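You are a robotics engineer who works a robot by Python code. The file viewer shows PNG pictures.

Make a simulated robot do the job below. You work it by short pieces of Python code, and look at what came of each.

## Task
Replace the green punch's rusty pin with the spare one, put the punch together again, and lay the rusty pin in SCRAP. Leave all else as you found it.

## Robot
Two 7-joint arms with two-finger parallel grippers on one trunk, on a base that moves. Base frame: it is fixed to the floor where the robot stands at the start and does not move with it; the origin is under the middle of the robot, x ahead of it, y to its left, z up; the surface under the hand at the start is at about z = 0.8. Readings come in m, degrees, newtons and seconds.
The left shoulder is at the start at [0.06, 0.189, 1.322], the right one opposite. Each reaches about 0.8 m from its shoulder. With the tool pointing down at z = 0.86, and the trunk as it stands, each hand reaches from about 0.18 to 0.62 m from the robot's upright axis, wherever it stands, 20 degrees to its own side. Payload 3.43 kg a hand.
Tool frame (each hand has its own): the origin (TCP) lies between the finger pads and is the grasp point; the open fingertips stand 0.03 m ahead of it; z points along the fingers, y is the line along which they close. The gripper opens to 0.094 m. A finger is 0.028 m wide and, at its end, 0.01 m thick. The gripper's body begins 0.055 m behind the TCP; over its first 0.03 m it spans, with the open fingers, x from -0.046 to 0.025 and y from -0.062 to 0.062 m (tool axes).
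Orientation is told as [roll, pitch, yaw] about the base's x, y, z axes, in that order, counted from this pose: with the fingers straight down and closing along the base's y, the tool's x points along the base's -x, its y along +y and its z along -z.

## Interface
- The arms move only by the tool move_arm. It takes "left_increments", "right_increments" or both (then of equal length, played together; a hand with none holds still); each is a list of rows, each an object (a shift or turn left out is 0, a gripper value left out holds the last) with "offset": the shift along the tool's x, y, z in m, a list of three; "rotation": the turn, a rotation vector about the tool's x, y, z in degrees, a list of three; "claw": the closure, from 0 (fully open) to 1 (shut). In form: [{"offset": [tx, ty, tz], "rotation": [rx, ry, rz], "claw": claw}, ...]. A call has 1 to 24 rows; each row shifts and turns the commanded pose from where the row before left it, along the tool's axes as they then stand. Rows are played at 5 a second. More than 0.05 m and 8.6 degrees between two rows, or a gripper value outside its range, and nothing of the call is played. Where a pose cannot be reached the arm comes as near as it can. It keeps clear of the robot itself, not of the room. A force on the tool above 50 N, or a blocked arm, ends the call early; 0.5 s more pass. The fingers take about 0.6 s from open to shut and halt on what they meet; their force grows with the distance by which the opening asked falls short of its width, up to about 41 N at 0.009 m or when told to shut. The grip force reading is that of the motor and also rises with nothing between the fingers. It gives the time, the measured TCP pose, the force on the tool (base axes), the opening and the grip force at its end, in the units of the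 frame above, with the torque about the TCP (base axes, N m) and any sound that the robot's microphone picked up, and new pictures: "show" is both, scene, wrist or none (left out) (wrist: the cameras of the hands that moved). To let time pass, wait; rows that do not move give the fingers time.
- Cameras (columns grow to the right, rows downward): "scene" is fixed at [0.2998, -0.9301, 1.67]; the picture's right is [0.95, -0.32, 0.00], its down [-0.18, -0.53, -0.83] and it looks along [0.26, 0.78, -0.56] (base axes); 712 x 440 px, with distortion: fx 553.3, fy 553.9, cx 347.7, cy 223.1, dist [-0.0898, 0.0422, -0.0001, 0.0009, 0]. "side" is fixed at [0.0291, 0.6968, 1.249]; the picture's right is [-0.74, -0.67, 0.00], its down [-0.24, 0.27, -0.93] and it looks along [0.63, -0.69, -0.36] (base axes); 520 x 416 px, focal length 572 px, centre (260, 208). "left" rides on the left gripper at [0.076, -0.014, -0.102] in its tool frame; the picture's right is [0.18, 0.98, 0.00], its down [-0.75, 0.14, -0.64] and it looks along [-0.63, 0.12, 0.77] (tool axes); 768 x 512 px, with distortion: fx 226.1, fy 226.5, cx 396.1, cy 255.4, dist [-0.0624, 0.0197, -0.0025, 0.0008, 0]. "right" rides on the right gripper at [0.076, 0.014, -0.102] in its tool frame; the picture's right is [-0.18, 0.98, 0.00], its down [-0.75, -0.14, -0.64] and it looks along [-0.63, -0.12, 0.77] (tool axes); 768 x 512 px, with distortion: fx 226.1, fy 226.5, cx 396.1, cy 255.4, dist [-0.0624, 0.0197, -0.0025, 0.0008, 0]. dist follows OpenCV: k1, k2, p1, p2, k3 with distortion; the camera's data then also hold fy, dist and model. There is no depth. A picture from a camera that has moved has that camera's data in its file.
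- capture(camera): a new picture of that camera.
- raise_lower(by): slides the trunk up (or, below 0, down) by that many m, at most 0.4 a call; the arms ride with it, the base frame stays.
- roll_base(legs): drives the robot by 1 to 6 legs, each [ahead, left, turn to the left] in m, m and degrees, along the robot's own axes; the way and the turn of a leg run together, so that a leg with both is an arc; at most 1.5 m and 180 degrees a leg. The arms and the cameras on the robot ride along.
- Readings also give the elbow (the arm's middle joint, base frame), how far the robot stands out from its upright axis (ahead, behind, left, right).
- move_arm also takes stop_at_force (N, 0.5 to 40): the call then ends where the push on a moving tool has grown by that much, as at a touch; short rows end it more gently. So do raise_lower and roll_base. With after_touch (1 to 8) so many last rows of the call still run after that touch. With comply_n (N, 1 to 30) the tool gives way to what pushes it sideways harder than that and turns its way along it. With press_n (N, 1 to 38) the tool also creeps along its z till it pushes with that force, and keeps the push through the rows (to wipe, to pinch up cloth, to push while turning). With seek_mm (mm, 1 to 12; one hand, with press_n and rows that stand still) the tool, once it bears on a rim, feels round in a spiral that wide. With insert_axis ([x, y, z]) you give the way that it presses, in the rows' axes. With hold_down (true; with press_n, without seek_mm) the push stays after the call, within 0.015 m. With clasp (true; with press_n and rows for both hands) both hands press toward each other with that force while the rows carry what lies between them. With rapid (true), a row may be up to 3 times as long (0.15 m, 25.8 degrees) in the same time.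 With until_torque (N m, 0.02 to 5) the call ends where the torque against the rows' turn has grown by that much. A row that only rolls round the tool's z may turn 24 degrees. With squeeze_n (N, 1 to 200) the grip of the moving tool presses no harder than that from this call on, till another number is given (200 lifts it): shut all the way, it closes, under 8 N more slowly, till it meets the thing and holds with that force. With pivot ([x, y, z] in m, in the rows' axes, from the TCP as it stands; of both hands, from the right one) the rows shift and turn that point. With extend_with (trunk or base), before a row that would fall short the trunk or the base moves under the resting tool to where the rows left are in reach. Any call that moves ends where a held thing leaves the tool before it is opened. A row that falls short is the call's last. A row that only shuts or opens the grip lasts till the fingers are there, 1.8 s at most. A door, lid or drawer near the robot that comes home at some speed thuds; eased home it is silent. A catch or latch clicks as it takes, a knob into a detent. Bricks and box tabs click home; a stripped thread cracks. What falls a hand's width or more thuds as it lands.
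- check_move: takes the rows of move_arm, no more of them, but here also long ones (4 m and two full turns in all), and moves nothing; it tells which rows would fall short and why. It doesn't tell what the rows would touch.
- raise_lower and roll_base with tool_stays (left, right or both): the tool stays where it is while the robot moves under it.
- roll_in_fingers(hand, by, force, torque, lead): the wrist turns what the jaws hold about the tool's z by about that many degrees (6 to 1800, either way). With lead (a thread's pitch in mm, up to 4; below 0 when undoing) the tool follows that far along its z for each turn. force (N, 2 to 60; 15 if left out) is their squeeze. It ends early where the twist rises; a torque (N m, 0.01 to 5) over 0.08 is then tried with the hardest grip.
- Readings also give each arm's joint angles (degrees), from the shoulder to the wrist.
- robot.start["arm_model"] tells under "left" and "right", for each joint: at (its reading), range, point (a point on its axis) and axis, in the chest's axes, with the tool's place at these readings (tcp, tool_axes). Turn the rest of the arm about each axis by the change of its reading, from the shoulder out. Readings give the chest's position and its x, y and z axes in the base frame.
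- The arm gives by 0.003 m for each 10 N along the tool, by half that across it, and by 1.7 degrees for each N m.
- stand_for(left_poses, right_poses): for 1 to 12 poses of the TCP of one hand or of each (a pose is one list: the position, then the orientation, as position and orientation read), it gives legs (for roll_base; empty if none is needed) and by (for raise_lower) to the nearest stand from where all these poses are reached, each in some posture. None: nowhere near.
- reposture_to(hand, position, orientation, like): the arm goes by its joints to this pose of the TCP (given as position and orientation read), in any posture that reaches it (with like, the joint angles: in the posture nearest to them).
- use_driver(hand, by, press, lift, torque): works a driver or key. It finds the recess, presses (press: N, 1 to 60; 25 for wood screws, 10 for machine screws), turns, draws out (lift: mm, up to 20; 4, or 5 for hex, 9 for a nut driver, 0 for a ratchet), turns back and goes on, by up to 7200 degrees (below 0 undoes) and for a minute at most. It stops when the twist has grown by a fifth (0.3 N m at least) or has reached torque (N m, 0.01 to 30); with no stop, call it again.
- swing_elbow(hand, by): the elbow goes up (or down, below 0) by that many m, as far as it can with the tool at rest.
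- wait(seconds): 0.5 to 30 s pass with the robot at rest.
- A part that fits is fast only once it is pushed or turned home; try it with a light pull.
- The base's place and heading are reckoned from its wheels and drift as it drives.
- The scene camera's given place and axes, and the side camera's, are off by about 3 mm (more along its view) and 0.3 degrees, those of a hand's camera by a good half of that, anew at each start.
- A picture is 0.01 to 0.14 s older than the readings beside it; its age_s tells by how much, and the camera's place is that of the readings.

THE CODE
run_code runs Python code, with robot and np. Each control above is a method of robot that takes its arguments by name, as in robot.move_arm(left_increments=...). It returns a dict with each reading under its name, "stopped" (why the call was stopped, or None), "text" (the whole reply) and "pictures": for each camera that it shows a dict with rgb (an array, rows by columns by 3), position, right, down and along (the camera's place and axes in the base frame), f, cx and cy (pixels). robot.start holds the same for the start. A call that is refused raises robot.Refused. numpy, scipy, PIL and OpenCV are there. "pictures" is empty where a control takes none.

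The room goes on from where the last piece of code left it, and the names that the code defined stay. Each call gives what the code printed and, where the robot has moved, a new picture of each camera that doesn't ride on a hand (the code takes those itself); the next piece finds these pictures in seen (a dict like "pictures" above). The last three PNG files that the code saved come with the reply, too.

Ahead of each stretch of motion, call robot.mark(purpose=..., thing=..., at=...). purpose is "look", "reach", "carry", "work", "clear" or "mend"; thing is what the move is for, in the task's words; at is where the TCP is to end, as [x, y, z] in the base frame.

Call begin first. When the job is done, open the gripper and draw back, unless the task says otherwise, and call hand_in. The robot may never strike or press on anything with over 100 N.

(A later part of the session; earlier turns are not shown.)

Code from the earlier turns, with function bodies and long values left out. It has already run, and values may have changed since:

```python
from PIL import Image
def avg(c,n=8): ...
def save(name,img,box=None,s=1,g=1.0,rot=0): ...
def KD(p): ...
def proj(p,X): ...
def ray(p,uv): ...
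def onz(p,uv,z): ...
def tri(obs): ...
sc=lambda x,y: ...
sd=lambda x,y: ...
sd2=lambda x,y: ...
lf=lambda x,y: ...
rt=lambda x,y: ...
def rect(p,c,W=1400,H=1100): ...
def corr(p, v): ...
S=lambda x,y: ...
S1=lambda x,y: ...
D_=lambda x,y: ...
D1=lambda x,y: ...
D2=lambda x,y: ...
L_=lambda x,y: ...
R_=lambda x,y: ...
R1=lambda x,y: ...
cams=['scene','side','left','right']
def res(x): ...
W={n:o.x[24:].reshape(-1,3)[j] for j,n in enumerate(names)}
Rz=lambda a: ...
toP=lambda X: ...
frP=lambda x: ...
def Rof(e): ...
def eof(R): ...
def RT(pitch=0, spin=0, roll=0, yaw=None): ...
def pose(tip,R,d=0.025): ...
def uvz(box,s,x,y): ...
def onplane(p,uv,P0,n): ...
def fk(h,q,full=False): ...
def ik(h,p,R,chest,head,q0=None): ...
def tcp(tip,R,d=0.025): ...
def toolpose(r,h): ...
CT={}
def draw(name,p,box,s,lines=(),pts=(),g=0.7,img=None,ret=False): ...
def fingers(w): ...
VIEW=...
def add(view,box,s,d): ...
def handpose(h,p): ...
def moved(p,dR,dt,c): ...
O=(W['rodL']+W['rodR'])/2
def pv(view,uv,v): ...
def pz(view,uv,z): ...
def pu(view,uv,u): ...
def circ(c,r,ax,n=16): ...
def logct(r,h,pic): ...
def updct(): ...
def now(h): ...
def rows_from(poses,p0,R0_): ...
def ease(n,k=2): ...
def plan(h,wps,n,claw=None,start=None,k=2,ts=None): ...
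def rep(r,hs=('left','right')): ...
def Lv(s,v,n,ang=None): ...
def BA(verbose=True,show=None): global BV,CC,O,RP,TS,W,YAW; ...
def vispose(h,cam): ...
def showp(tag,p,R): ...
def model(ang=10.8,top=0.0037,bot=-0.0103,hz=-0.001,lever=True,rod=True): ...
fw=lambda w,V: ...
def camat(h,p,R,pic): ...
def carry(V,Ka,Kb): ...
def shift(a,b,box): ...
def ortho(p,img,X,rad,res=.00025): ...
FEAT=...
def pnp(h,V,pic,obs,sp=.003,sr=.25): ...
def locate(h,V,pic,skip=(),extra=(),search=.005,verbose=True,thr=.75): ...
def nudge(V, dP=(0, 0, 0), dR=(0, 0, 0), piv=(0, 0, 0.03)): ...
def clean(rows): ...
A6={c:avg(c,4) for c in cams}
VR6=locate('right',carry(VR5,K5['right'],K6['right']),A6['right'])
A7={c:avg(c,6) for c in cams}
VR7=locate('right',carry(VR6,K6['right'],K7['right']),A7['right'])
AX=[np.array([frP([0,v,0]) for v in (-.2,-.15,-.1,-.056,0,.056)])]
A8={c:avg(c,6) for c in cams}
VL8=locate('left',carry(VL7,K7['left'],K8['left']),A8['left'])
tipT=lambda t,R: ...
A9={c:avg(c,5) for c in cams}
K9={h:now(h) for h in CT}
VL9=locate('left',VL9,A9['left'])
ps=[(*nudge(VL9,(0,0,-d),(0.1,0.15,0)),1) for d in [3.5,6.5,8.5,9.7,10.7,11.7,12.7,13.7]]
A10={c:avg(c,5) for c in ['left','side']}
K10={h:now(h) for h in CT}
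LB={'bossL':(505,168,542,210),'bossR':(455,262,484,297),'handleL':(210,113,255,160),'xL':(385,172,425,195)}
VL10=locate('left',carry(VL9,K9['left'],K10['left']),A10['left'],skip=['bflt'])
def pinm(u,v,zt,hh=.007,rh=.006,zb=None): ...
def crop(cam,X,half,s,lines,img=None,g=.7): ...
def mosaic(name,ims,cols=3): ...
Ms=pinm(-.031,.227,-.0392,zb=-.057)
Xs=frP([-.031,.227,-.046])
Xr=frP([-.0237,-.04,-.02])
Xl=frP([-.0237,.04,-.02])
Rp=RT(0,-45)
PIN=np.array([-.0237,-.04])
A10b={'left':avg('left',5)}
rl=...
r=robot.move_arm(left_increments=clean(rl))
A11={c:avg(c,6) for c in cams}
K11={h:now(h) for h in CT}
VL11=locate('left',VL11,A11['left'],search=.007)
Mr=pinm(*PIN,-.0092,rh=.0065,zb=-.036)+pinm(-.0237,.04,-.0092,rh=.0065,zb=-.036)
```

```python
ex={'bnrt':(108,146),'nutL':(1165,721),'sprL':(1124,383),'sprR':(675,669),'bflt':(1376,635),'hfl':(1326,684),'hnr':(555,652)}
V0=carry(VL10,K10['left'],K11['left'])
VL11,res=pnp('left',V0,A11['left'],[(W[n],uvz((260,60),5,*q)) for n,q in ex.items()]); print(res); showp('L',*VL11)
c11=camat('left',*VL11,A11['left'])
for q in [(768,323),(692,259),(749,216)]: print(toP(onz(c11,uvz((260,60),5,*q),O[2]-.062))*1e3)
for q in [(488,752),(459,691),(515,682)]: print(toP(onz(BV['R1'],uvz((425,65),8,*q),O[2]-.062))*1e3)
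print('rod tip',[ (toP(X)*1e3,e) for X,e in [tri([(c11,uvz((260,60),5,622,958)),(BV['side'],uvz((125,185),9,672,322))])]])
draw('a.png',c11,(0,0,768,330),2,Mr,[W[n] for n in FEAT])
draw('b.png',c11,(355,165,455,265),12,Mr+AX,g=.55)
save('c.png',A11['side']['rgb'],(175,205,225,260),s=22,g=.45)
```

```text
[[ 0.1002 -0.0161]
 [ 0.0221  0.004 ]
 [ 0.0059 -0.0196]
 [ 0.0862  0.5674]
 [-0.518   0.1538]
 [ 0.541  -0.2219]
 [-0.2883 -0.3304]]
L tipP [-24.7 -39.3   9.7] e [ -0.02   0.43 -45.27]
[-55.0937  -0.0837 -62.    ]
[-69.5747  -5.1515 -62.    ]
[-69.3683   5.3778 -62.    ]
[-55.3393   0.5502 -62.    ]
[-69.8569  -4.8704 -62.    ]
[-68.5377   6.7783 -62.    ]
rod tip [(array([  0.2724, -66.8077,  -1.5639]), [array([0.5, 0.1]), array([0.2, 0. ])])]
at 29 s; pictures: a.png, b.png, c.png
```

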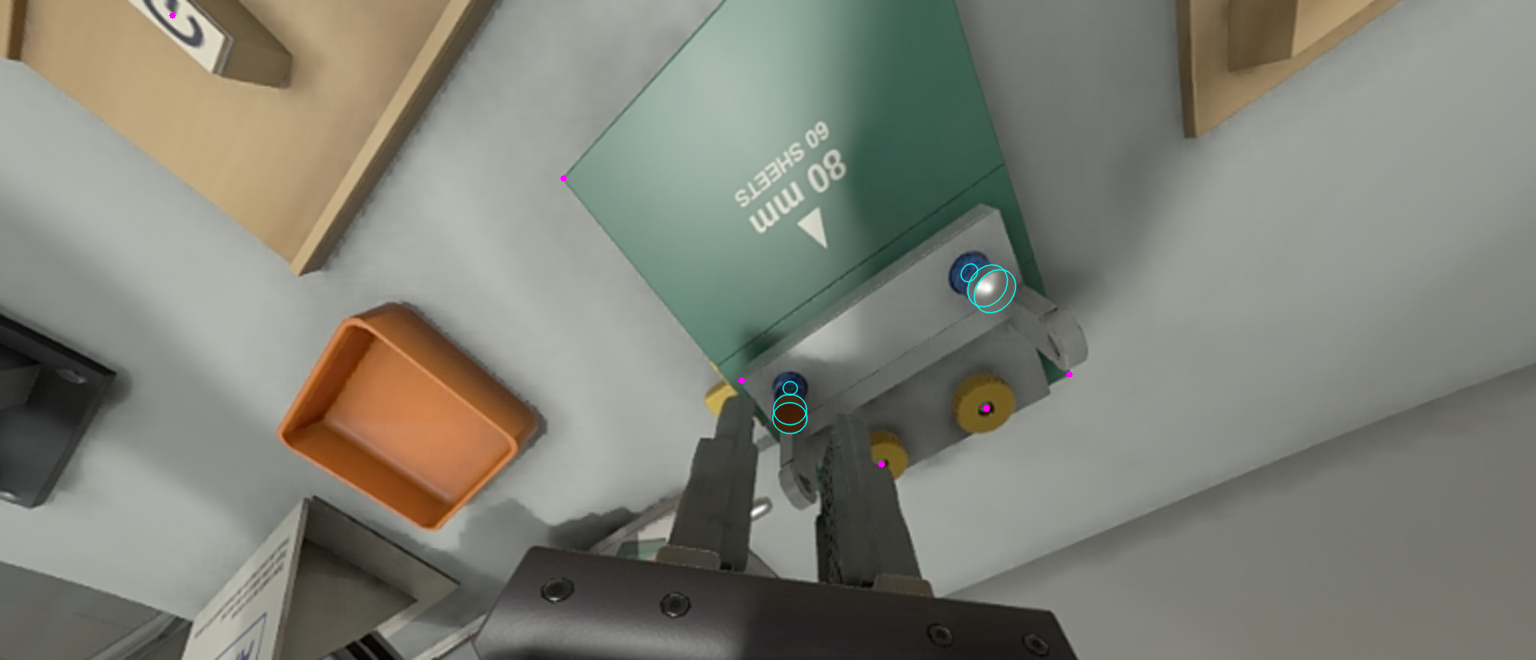

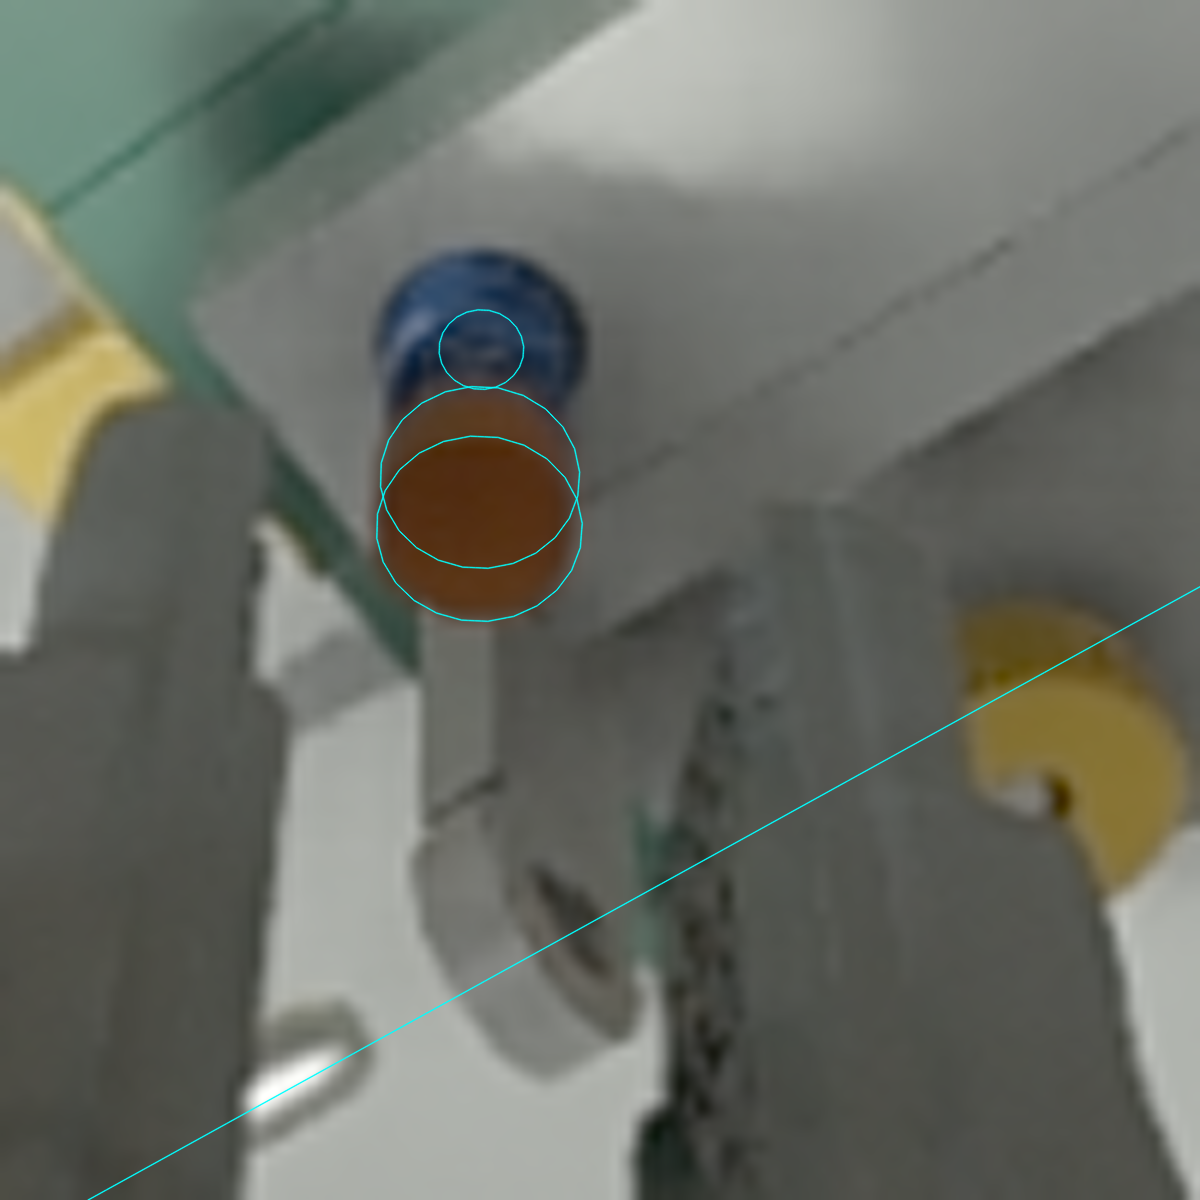

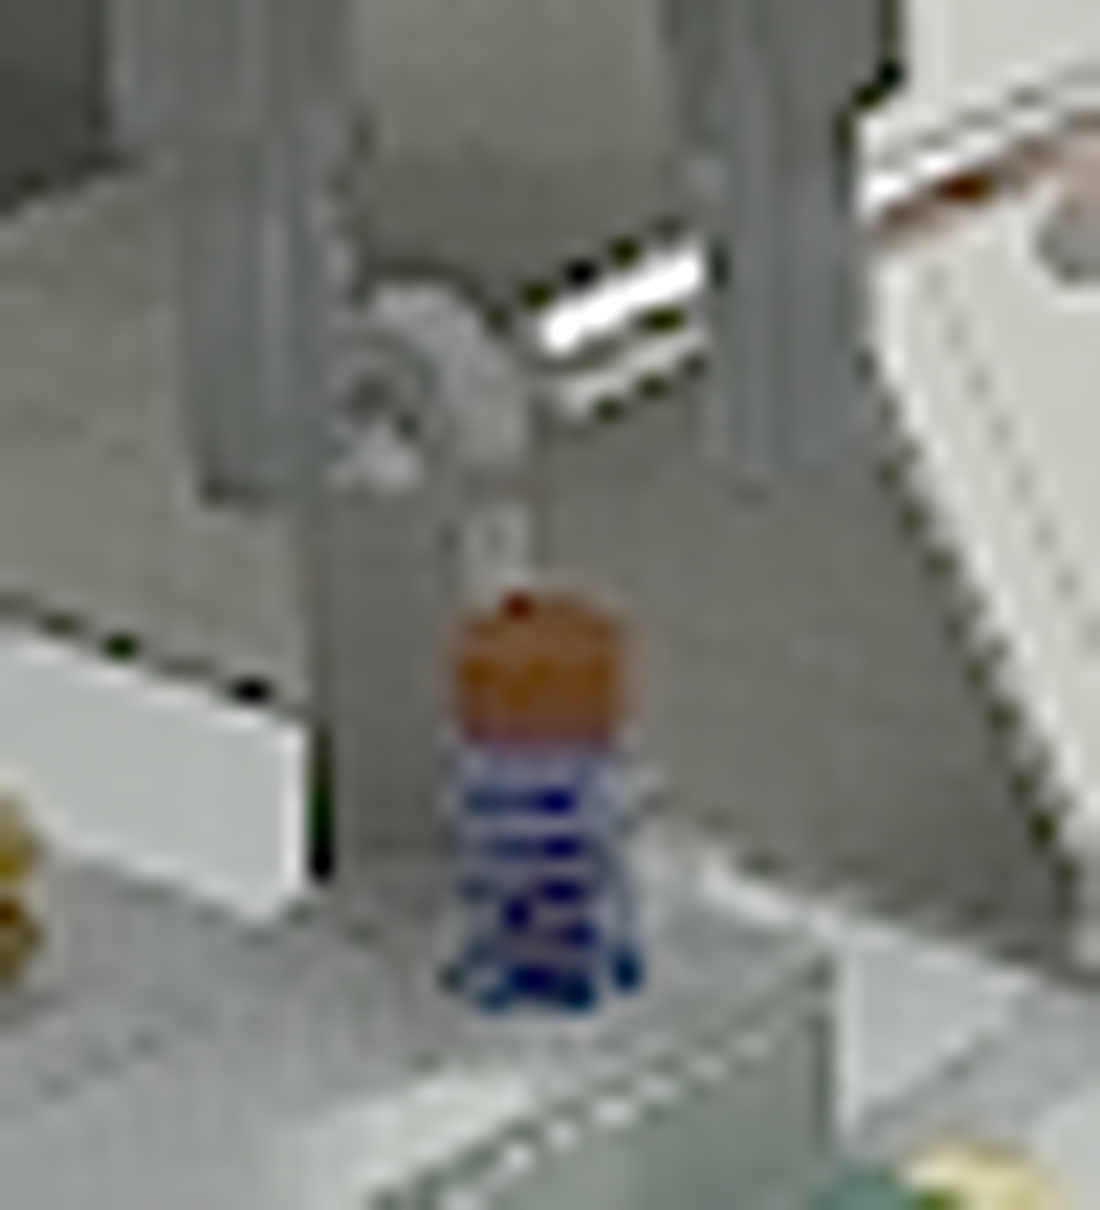

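```python
BV['L11']=c11; VIEW_EXTRA={'L11':A11['left']}; VIEW['L11']=('left',A11['left'],1)
W['tri']=frP([-.0645,0,-.062]); W['txt1']=frP([-.08,.017,-.062]); W['txt2']=frP([-.08,-.015,-.062])
FEAT.update({'tri':(.011,['L11']),'txt1':(.009,['L11']),'txt2':(.009,['L11'])})
for n in ('nutL','bnrt','G'): FEAT[n][1].append('L11')
rl=plan('left',[tipT([-.0242,-.0395,-.0143],Rp)],4,claw=.77,start=VL11,k=1)
r=robot.move_arm(left_increments=clean(rl))
rep(r,['left'])
A12={c:avg(c,6) for c in ['left','right','side']}; K12={h:now(h) for h in CT}
VL12=carry(VL11,K11['left'],K12['left']); showp('read',*VL12)
VL12=locate('left',VL12,A12['left'])
c12=camat('left',*VL12,A12['left'])
draw('a.png',c12,(355,140,455,240),11,Mr+fw(r['left_opening'],VL12),g=.55)
draw('b.png',BV['side'],(175,205,225,260),20,Mr+fw(r['left_opening'],VL12),img=A12['side']['rgb'],g=.45)
save('c.png',A12['right']['rgb'],(270,0,440,110),s=8,g=.6)
```

```text
left rows 4 max step 0.008 0.17
t 29.8 stopped None
 > left joints allow a turn about the tool's z of: [150.0, -190.0]
left tipP [-22.7 -40.4 -14.3] e [  0.12   0.08 -44.57] F [0.9 0.  1.2] T [-0.03 -0.01 -0.01] open 0.0214 gf 0.0 q [-19.9, 67.6, 17.3, 79.6, 0.0, 15.6, -19.3]
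trunk [-0.894, 0.096]
read tipP [-24.5 -38.5 -15. ] e [  0.13   0.14 -44.74]
{'nutL': [-0.1, 0.1], 'bnrt': [-0.1, 0.1], 'tri': [0.0, -0.2], 'txt1': [-0.0, 0.0], 'txt2': [0.2, -0.1]}
left seen tipP [-24.3 -39.5 -14.1] e [  0.14   0.15 -44.74]
at 30 s; pictures: scene, side, a.png, b.png, c.png
```

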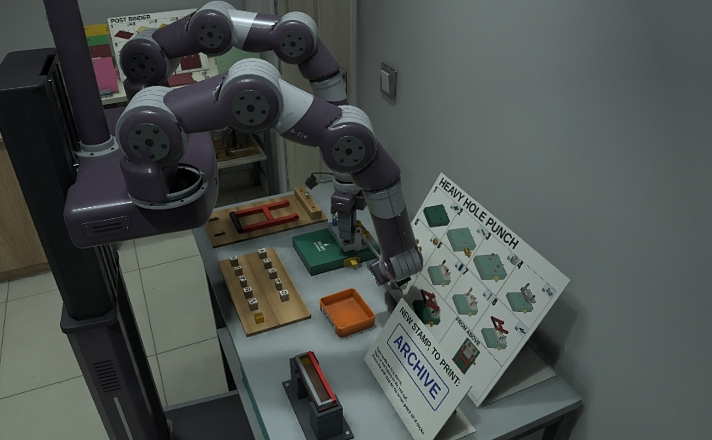

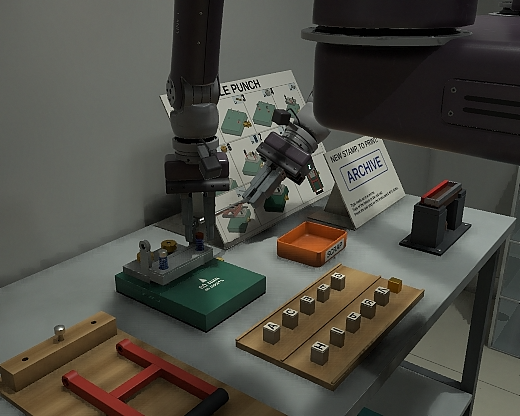

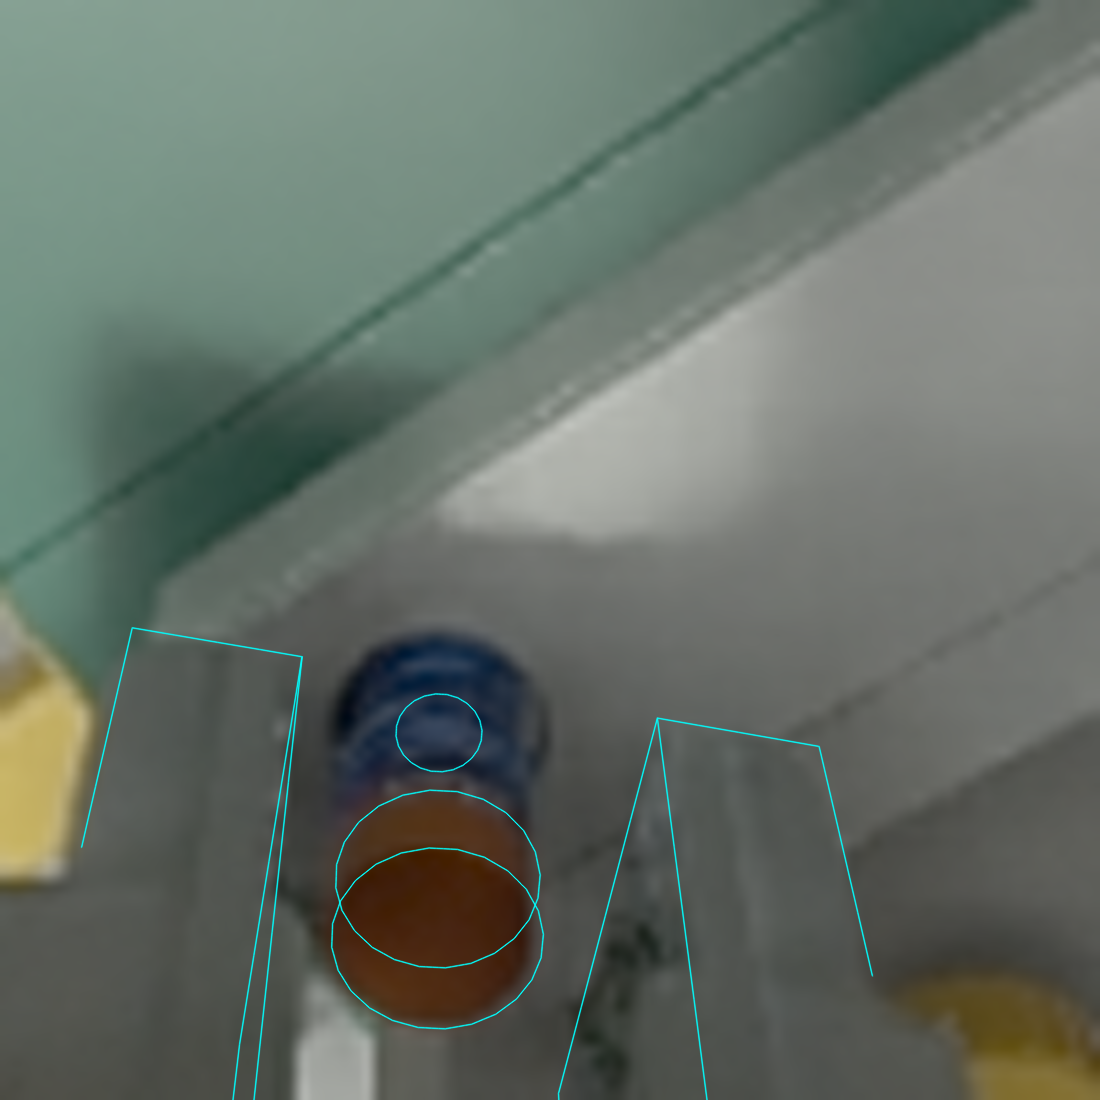

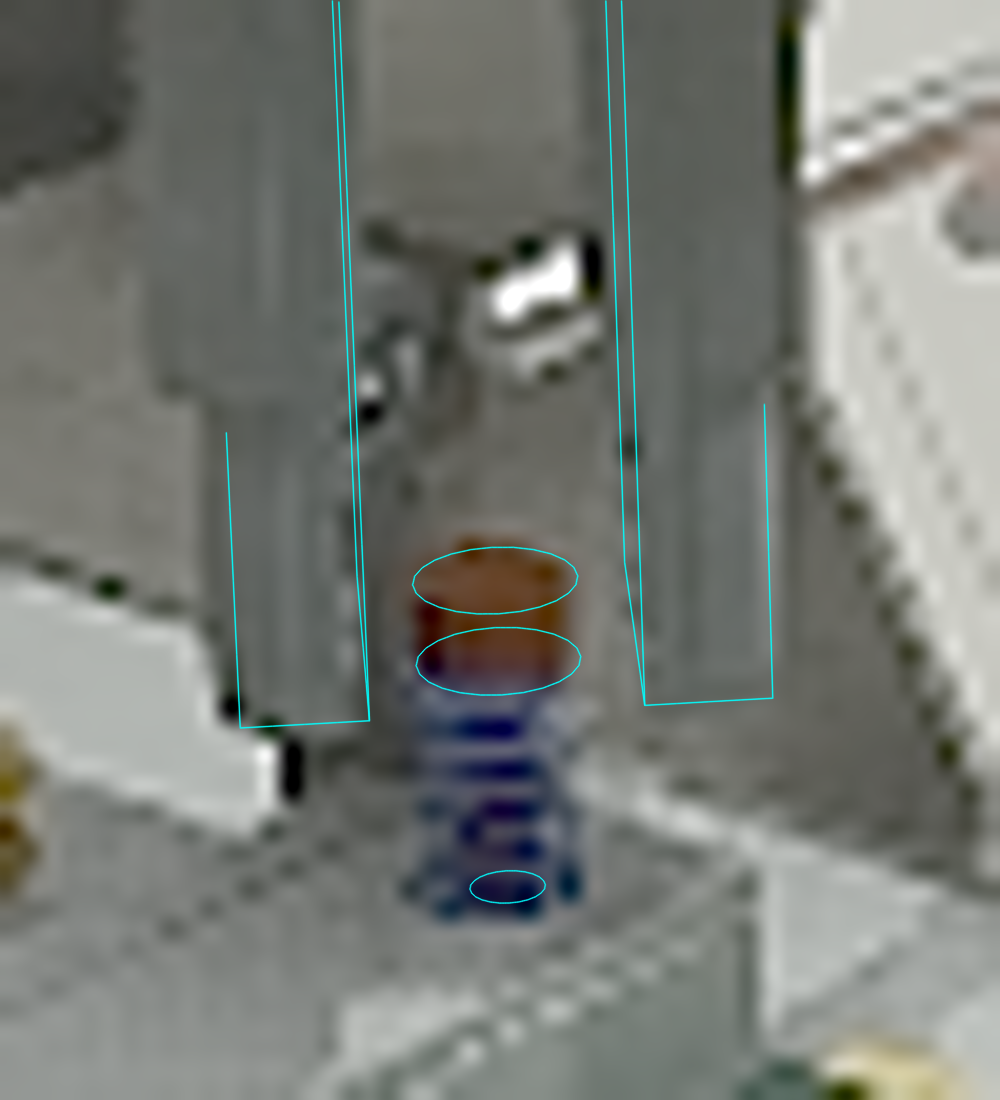

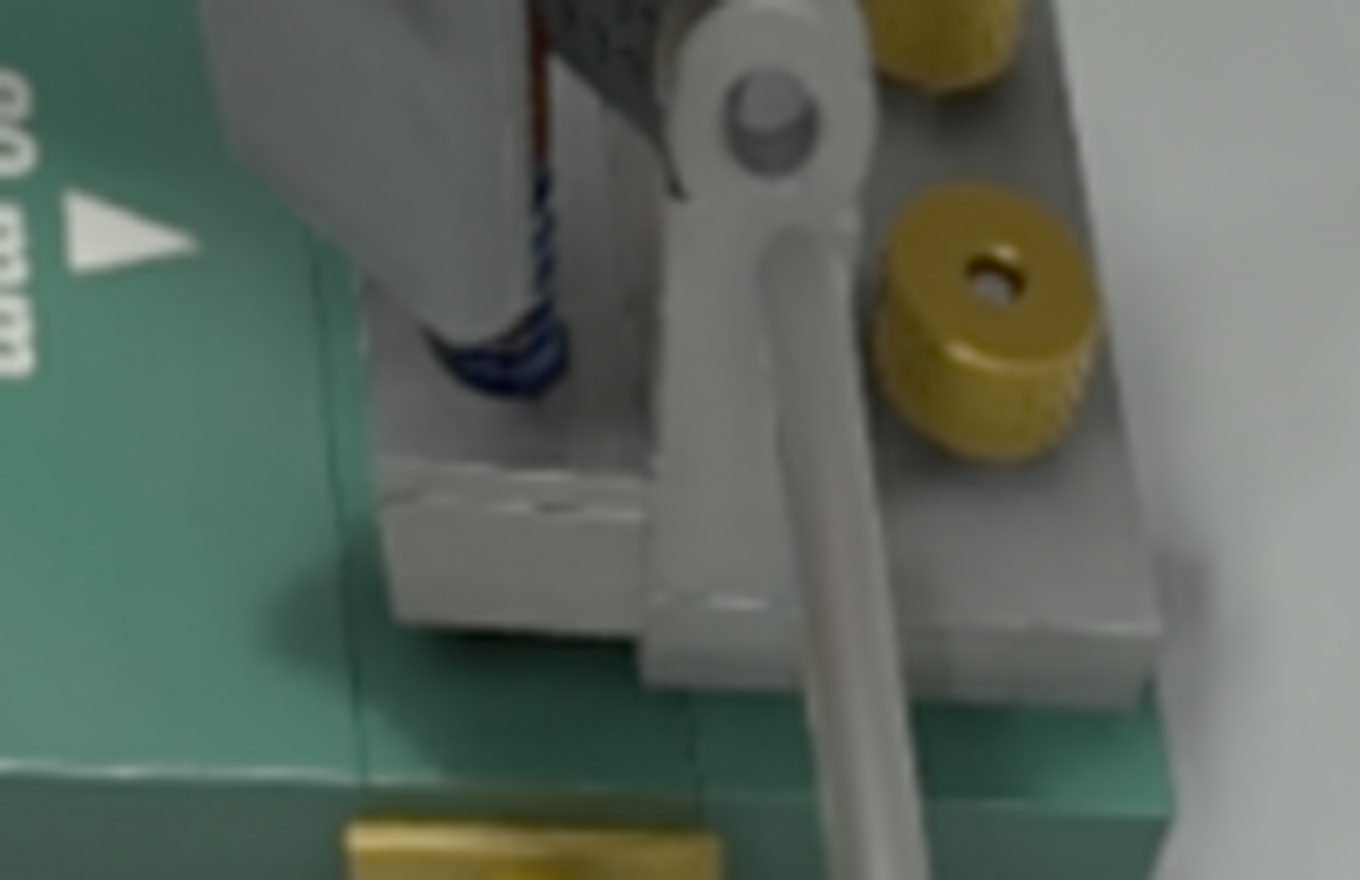

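```python
r=robot.move_arm(left_increments=[{'claw':.86},{'claw':1},{'claw':1}])
rep(r,['left'])
A13={c:avg(c,5) for c in ['left','side']}; K13={h:now(h) for h in CT}
VL13=locate('left',carry(VL12,K12['left'],K13['left']),A13['left'])
if 0.010<r['left_opening']<0.015:
    robot.mark(purpose="work",thing="rusty pin",at=(VL13[0]+[0,0,.05]).tolist())
    ps=[(*nudge(VL13,(0,0,d)),1) for d in [2,6,11,15]]
    r=robot.move_arm(left_increments=clean(rows_from(ps,*VL13)),stop_at_force=15)
    rep(r,['left'])
    A14={c:avg(c,5) for c in ['left','right','side']}; K14={h:now(h) for h in CT}
    VL14=locate('left',carry(VL13,K13['left'],K14['left']),A14['left'])
    draw('a.png',camat('left',*VL14,A14['left']),(355,140,455,240),10,[],g=.55)
    draw('b.png',BV['side'],(175,205,225,260),18,[],img=A14['side']['rgb'],g=.45)
    save('c.png',A14['right']['rgb'],(270,0,440,110),s=8,g=.6)
```

```text
t 31.0 stopped None
 > left_mean force: [0.33, 0.09, 1.2]
 > right_mean force: [-0.06, 0.06, 0.06]
 > left joints allow a turn about the tool's z of: [150.0, -190.0]
left tipP [-23.9 -42.1 -14.3] e [  0.17  -0.26 -44.54] F [0.6 0.  2.2] T [-0.01 -0.05  0.01] open 0.0117 gf 39.5 q [-20.0, 64.3, 22.5, 77.0, -0.2, 15.9, -19.0]
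trunk [-0.894, 0.096]
{'nutL': [-0.0, 0.0], 'bnrt': [-0.0, 0.0], 'tri': [0.0, -0.1], 'txt1': [-0.0, 0.1], 'txt2': [0.1, -0.0]}
left seen tipP [-24.6 -39.7 -13.4] e [  0.2   -0.18 -44.74]
t 32.3 stopped None
 > left joints allow a turn about the tool's z of: [150.0, -190.0]
left tipP [-23.5 -42.1   1.3] e [  0.17  -0.16 -44.55] F [-0.5 -0.2  0.7] T [-0.01 -0.01  0.04] open 0.0117 gf 39.7 q [-20.0, 61.8, 22.5, 78.8, -0.2, 16.6, -19.0]
trunk [-0.894, 0.096]
{'nutL': [-0.2, 0.2], 'bnrt': [0.1, -0.0], 'bflt': [2.7, -1.2], 'tri': [0.0, 0.1], 'txt1': [0.1, -0.1], 'txt2': [-0.2, 0.0]}
left seen tipP [-24.5 -39.8   0.9] e [  0.24  -0.04 -44.68]
at 32 s; pictures: scene, side, a.png, b.png, c.png
```

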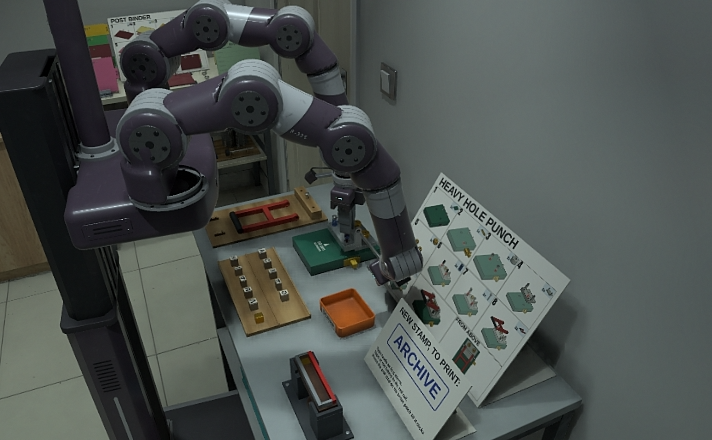

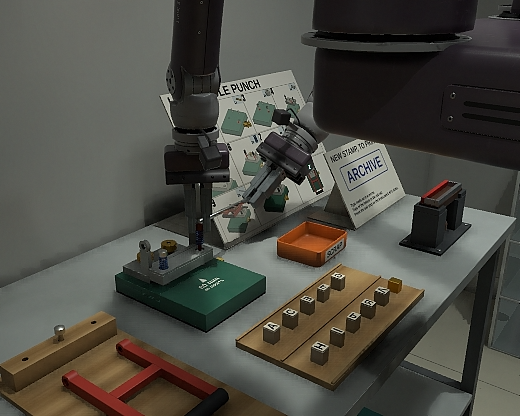

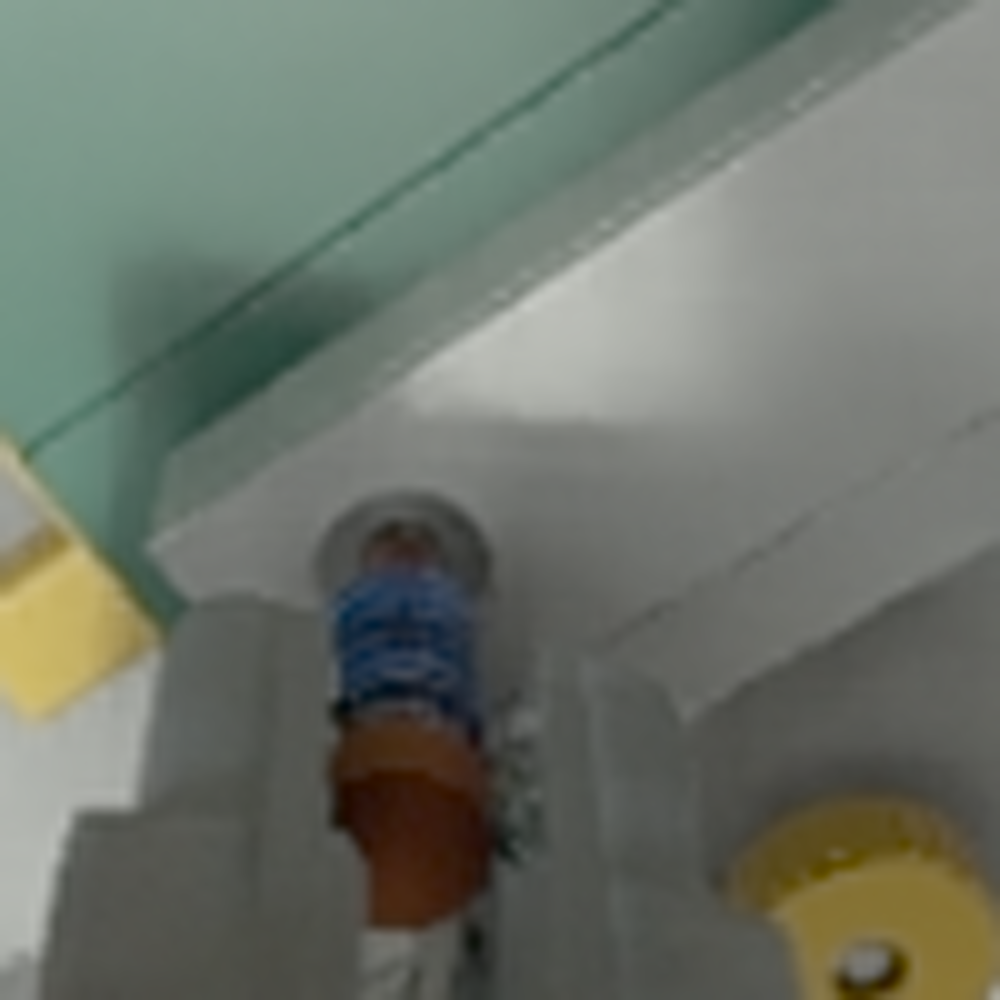

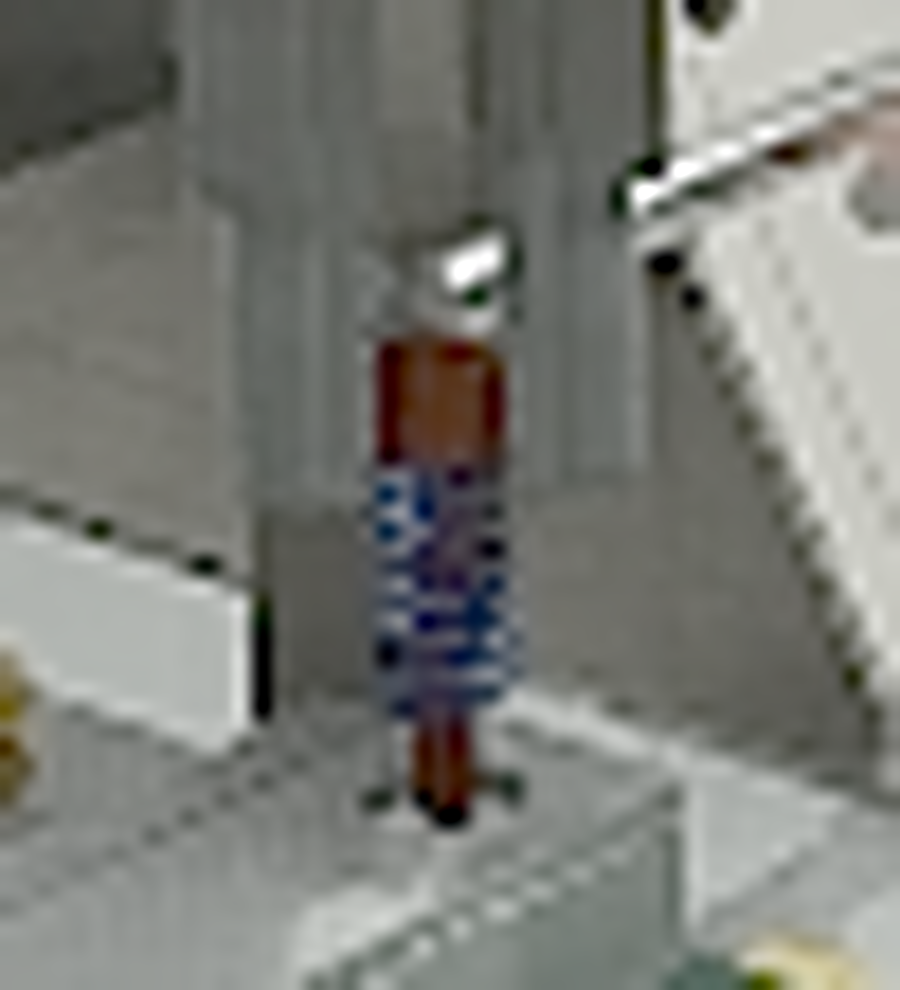

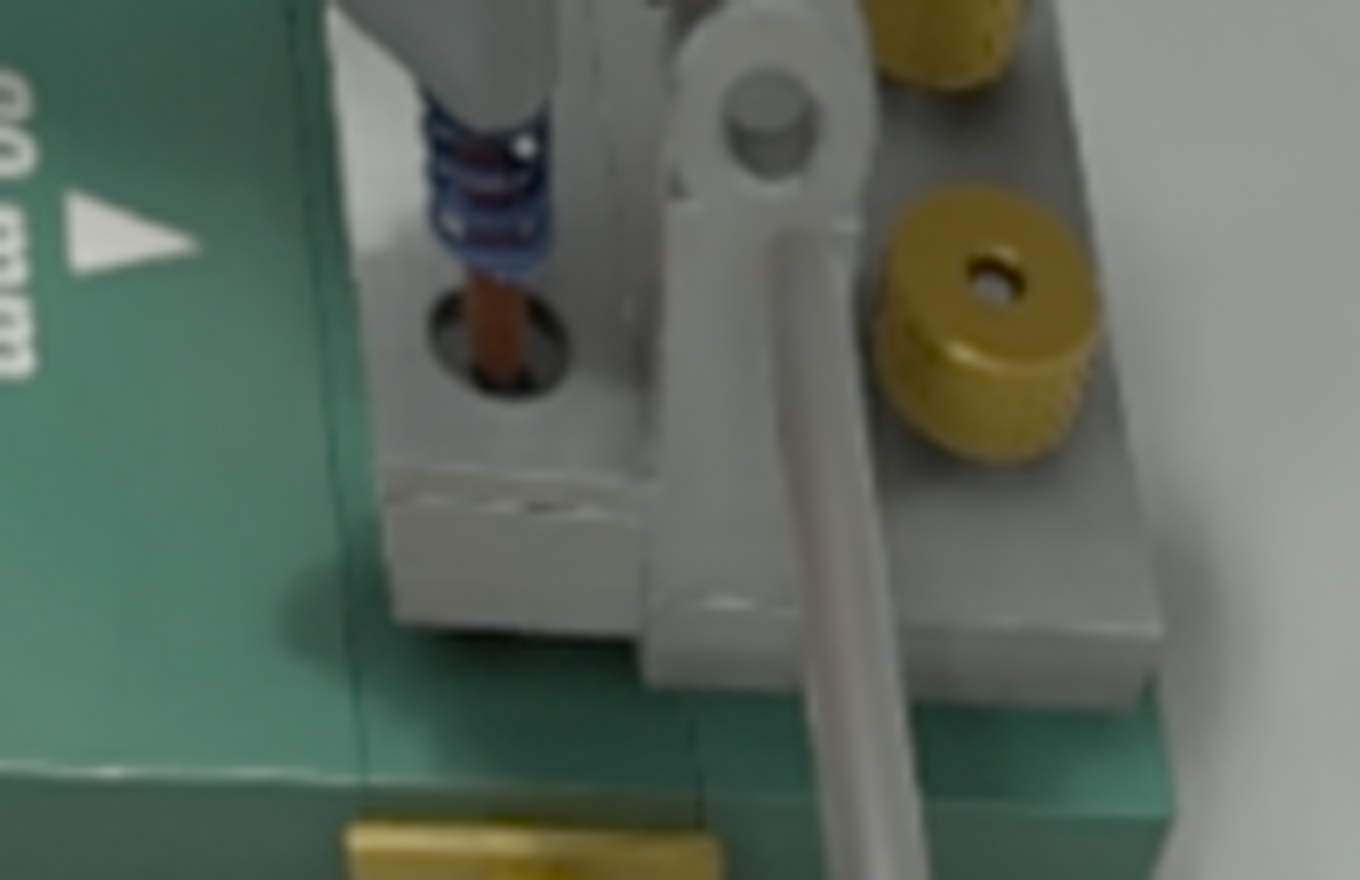

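```python
print(r['text'])
ims=[draw(None,A['left'],(372,185,422,240),10,[],g=.5,ret=True) for A in (A12,A13,A14)]
ims+=[draw(None,BV['side'],(187,221,212,256),20,[],img=A['side']['rgb'],g=.45,ret=True)[:700] for A in (A12,A13,A14)]
Image.fromarray(np.concatenate([np.concatenate(ims[:3],1),np.concatenate(ims[3:],1)],0)).save('a.png')
VR14=locate('right',VR7,A14['right'])
def spr(u,v,z0,z1,r=.006): return [np.array([frP(x) for x in circ([u,v,z],r,'z',24)]) for z in (z0,z1)]
draw('b.png',camat('right',*VR14,A14['right']),(300,0,370,70),16,spr(*PIN,-.0375,-.0255,.0065)+fw(.0117,VL14),g=.55)
```

```text
t: 32.3
left_position: [0.6553, 0.1521, 0.9192]
left_orientation: [0.1, -0.1, -39.4]
left_contact_force: [-0.5, -0.2, 0.7]
left_wrist_torque: [-0.01, -0.01, 0.04]
left_opening: 0.0117
left_grasp_force: 39.7
left_joint angles: [-20.0, 61.8, 22.5, 78.8, -0.2, 16.6, -19.0]
left_elbow: [0.5479, 0.1926, 1.3725]
right_position: [0.6924, -0.0296, 0.9001]
right_orientation: [27.5, 41.6, -66.1]
right_contact_force: [0.1, -0.4, 0.0]
right_wrist_torque: [-0.05, -0.01, -0.01]
right_opening: 0.0071
right_grasp_force: 40.9
right_joint angles: [13.4, 72.7, 33.1, 58.9, 77.4, 50.1, -7.5]
right_elbow: [0.5528, -0.1509, 1.2891]
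left joints allow a turn about the tool's z of: [150.0, -190.0]
trunk travel left (down, up): [-0.894, 0.096]
robot x, y, heading: [0.203, 0.1062, -0.1]
stands out: [0.531, 0.262, 0.272, 0.333]
chest position: [0.2085, 0.1059, 1.3185]
chest axes: [[1.0, -0.0033, -0.0024], [0.0033, 1.0, 0.0007], [0.0024, -0.0007, 1.0]]
{'nutR': [0.1, -2.9], 'E': [0.0, -0.4], 'G': [0.1, 0.1], 'tri': [-0.1, 0.2], 'txt1': [0.1, 0.0], 'txt2': [-0.1, 0.2]}
right seen tipP [   2.9 -202.3  -10.1] e [ 26.98  41.72 -71.48]
at 32 s; pictures: a.png, b.png
```

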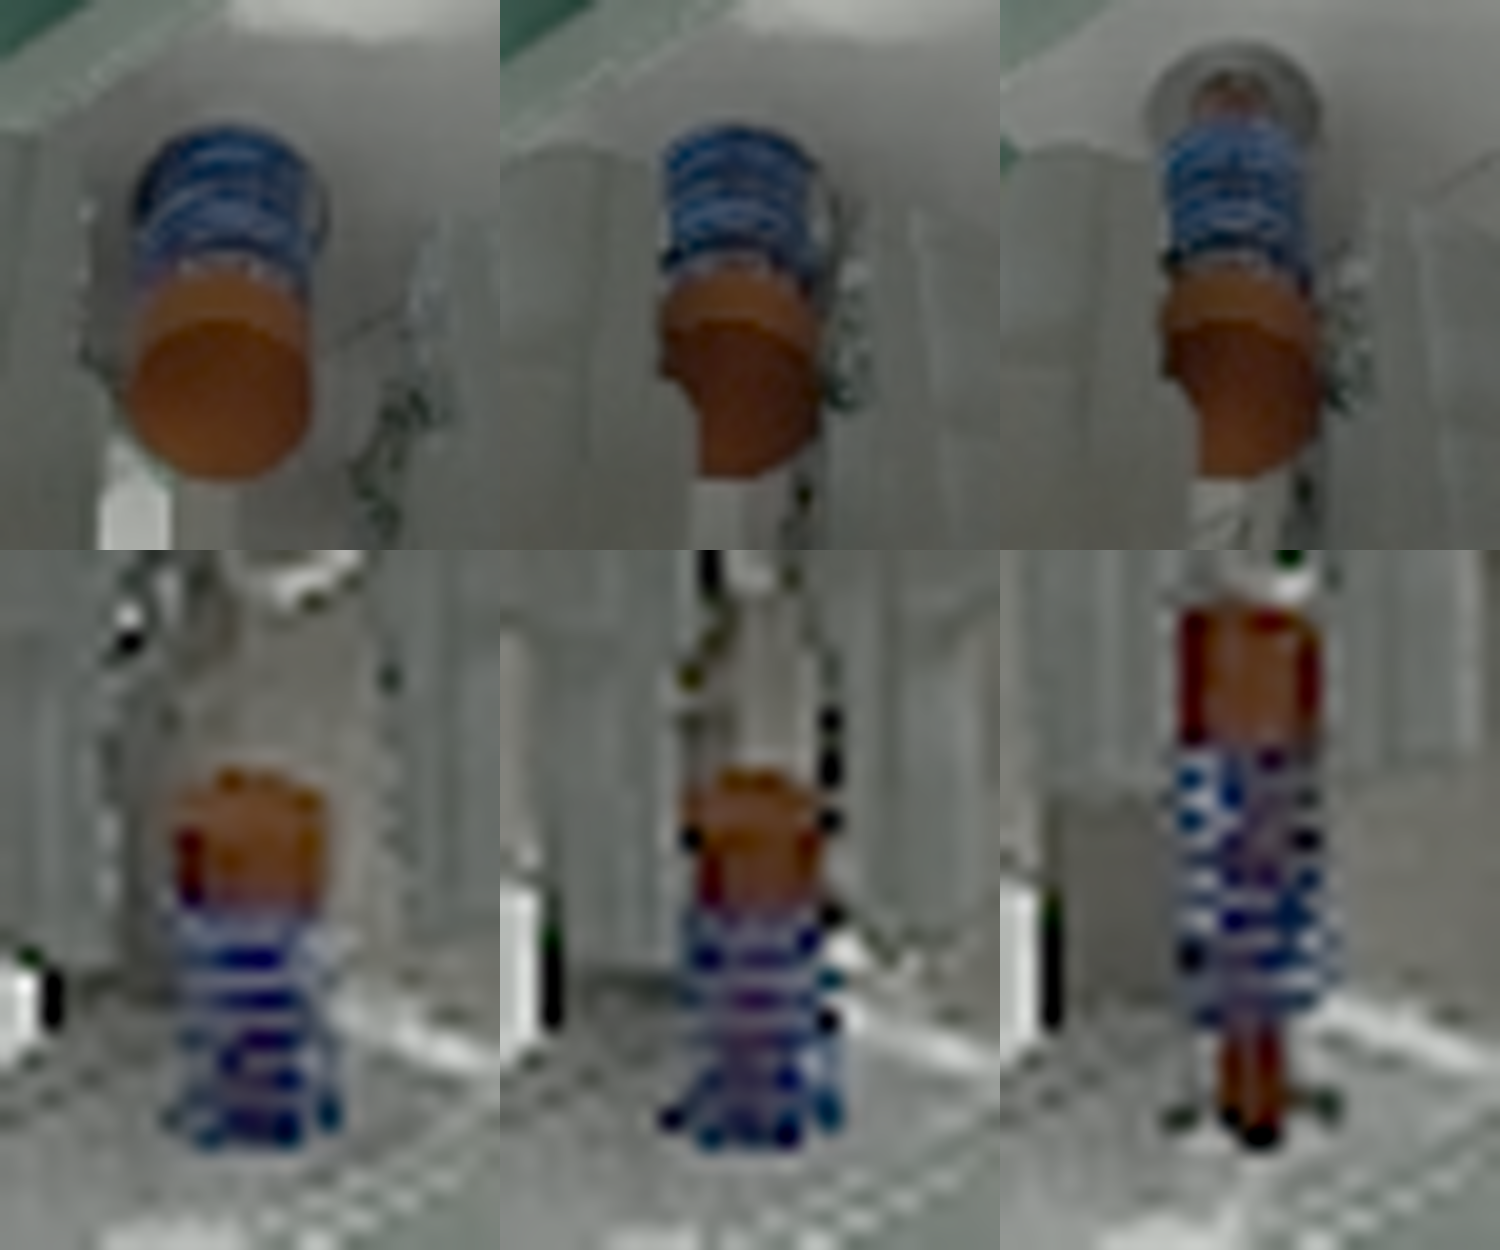

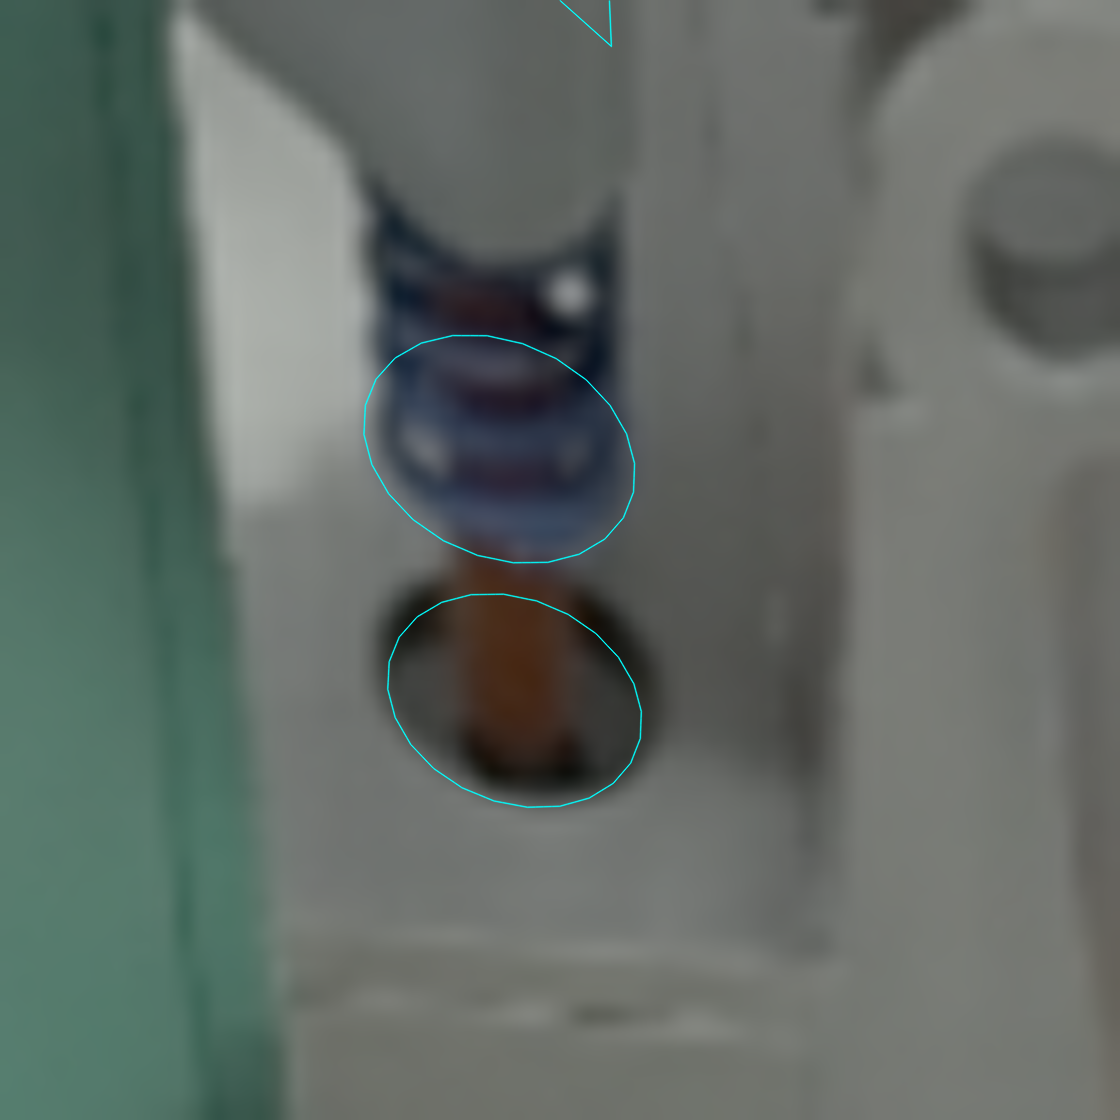

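```python
robot.mark(purpose="mend",thing="rusty pin's spring",at=VL13[0].tolist())
ps=[(*nudge(VL14,(0,0,-d)),1) for d in [3,7,10.5,12.5,13.7,14.7,15.7,16.7]]
r=robot.move_arm(left_increments=clean(rows_from(ps,*VL14)),stop_at_force=5)
rep(r,['left'])
A15={c:avg(c,5) for c in ['left','right','side']}; K15={h:now(h) for h in CT}
VL15=locate('left',carry(VL14,K14['left'],K15['left']),A15['left'])
def pinviews(A,name='a.png'):
    ims=[draw(None,A['left'],(367,175,427,240),8,[],g=.5,ret=True),draw(None,BV['side'],(184,204,216,256),10,[],img=A['side']['rgb'],g=.45,ret=True),draw(None,A['right'],(300,0,370,65),8,[],g=.55,ret=True)]
    Image.fromarray(np.concatenate(ims,1)).save(name)
pinviews(A15)
```

```text
t 34.5 stopped stopped in row 8 (left hand): the force on the tool changed by as much as was asked; the commanded pose now lies on the row's line, as far along as the tool got
 > left joints allow a turn about the tool's z of: [150.0, -190.0]
 > stopped in row 8 (left hand): the force on the tool changed by as much as was asked; the commanded pose now lies on the row's line, as far along as the tool got
left tipP [-22.5 -41.5 -14. ] e [  0.2   -0.08 -44.56] F [ 0.8 -0.7  0.1] T [ 0.01 -0.01  0.  ] open 0.0117 gf 39.3 q [-19.9, 64.4, 22.4, 76.7, -0.1, 16.2, -19.2]
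trunk [-0.89, 0.1]
{'nutL': [-0.2, 0.0], 'nutR': [0.2, 0.1], 'bnrt': [-0.1, 0.1], 'tri': [-0.0, -0.1], 'txt1': [-0.0, 0.1], 'txt2': [0.1, -0.1]}
left seen tipP [-23.6 -39.7 -13.6] e [  0.22   0.05 -44.67]
at 35 s; pictures: scene, side, a.png
```

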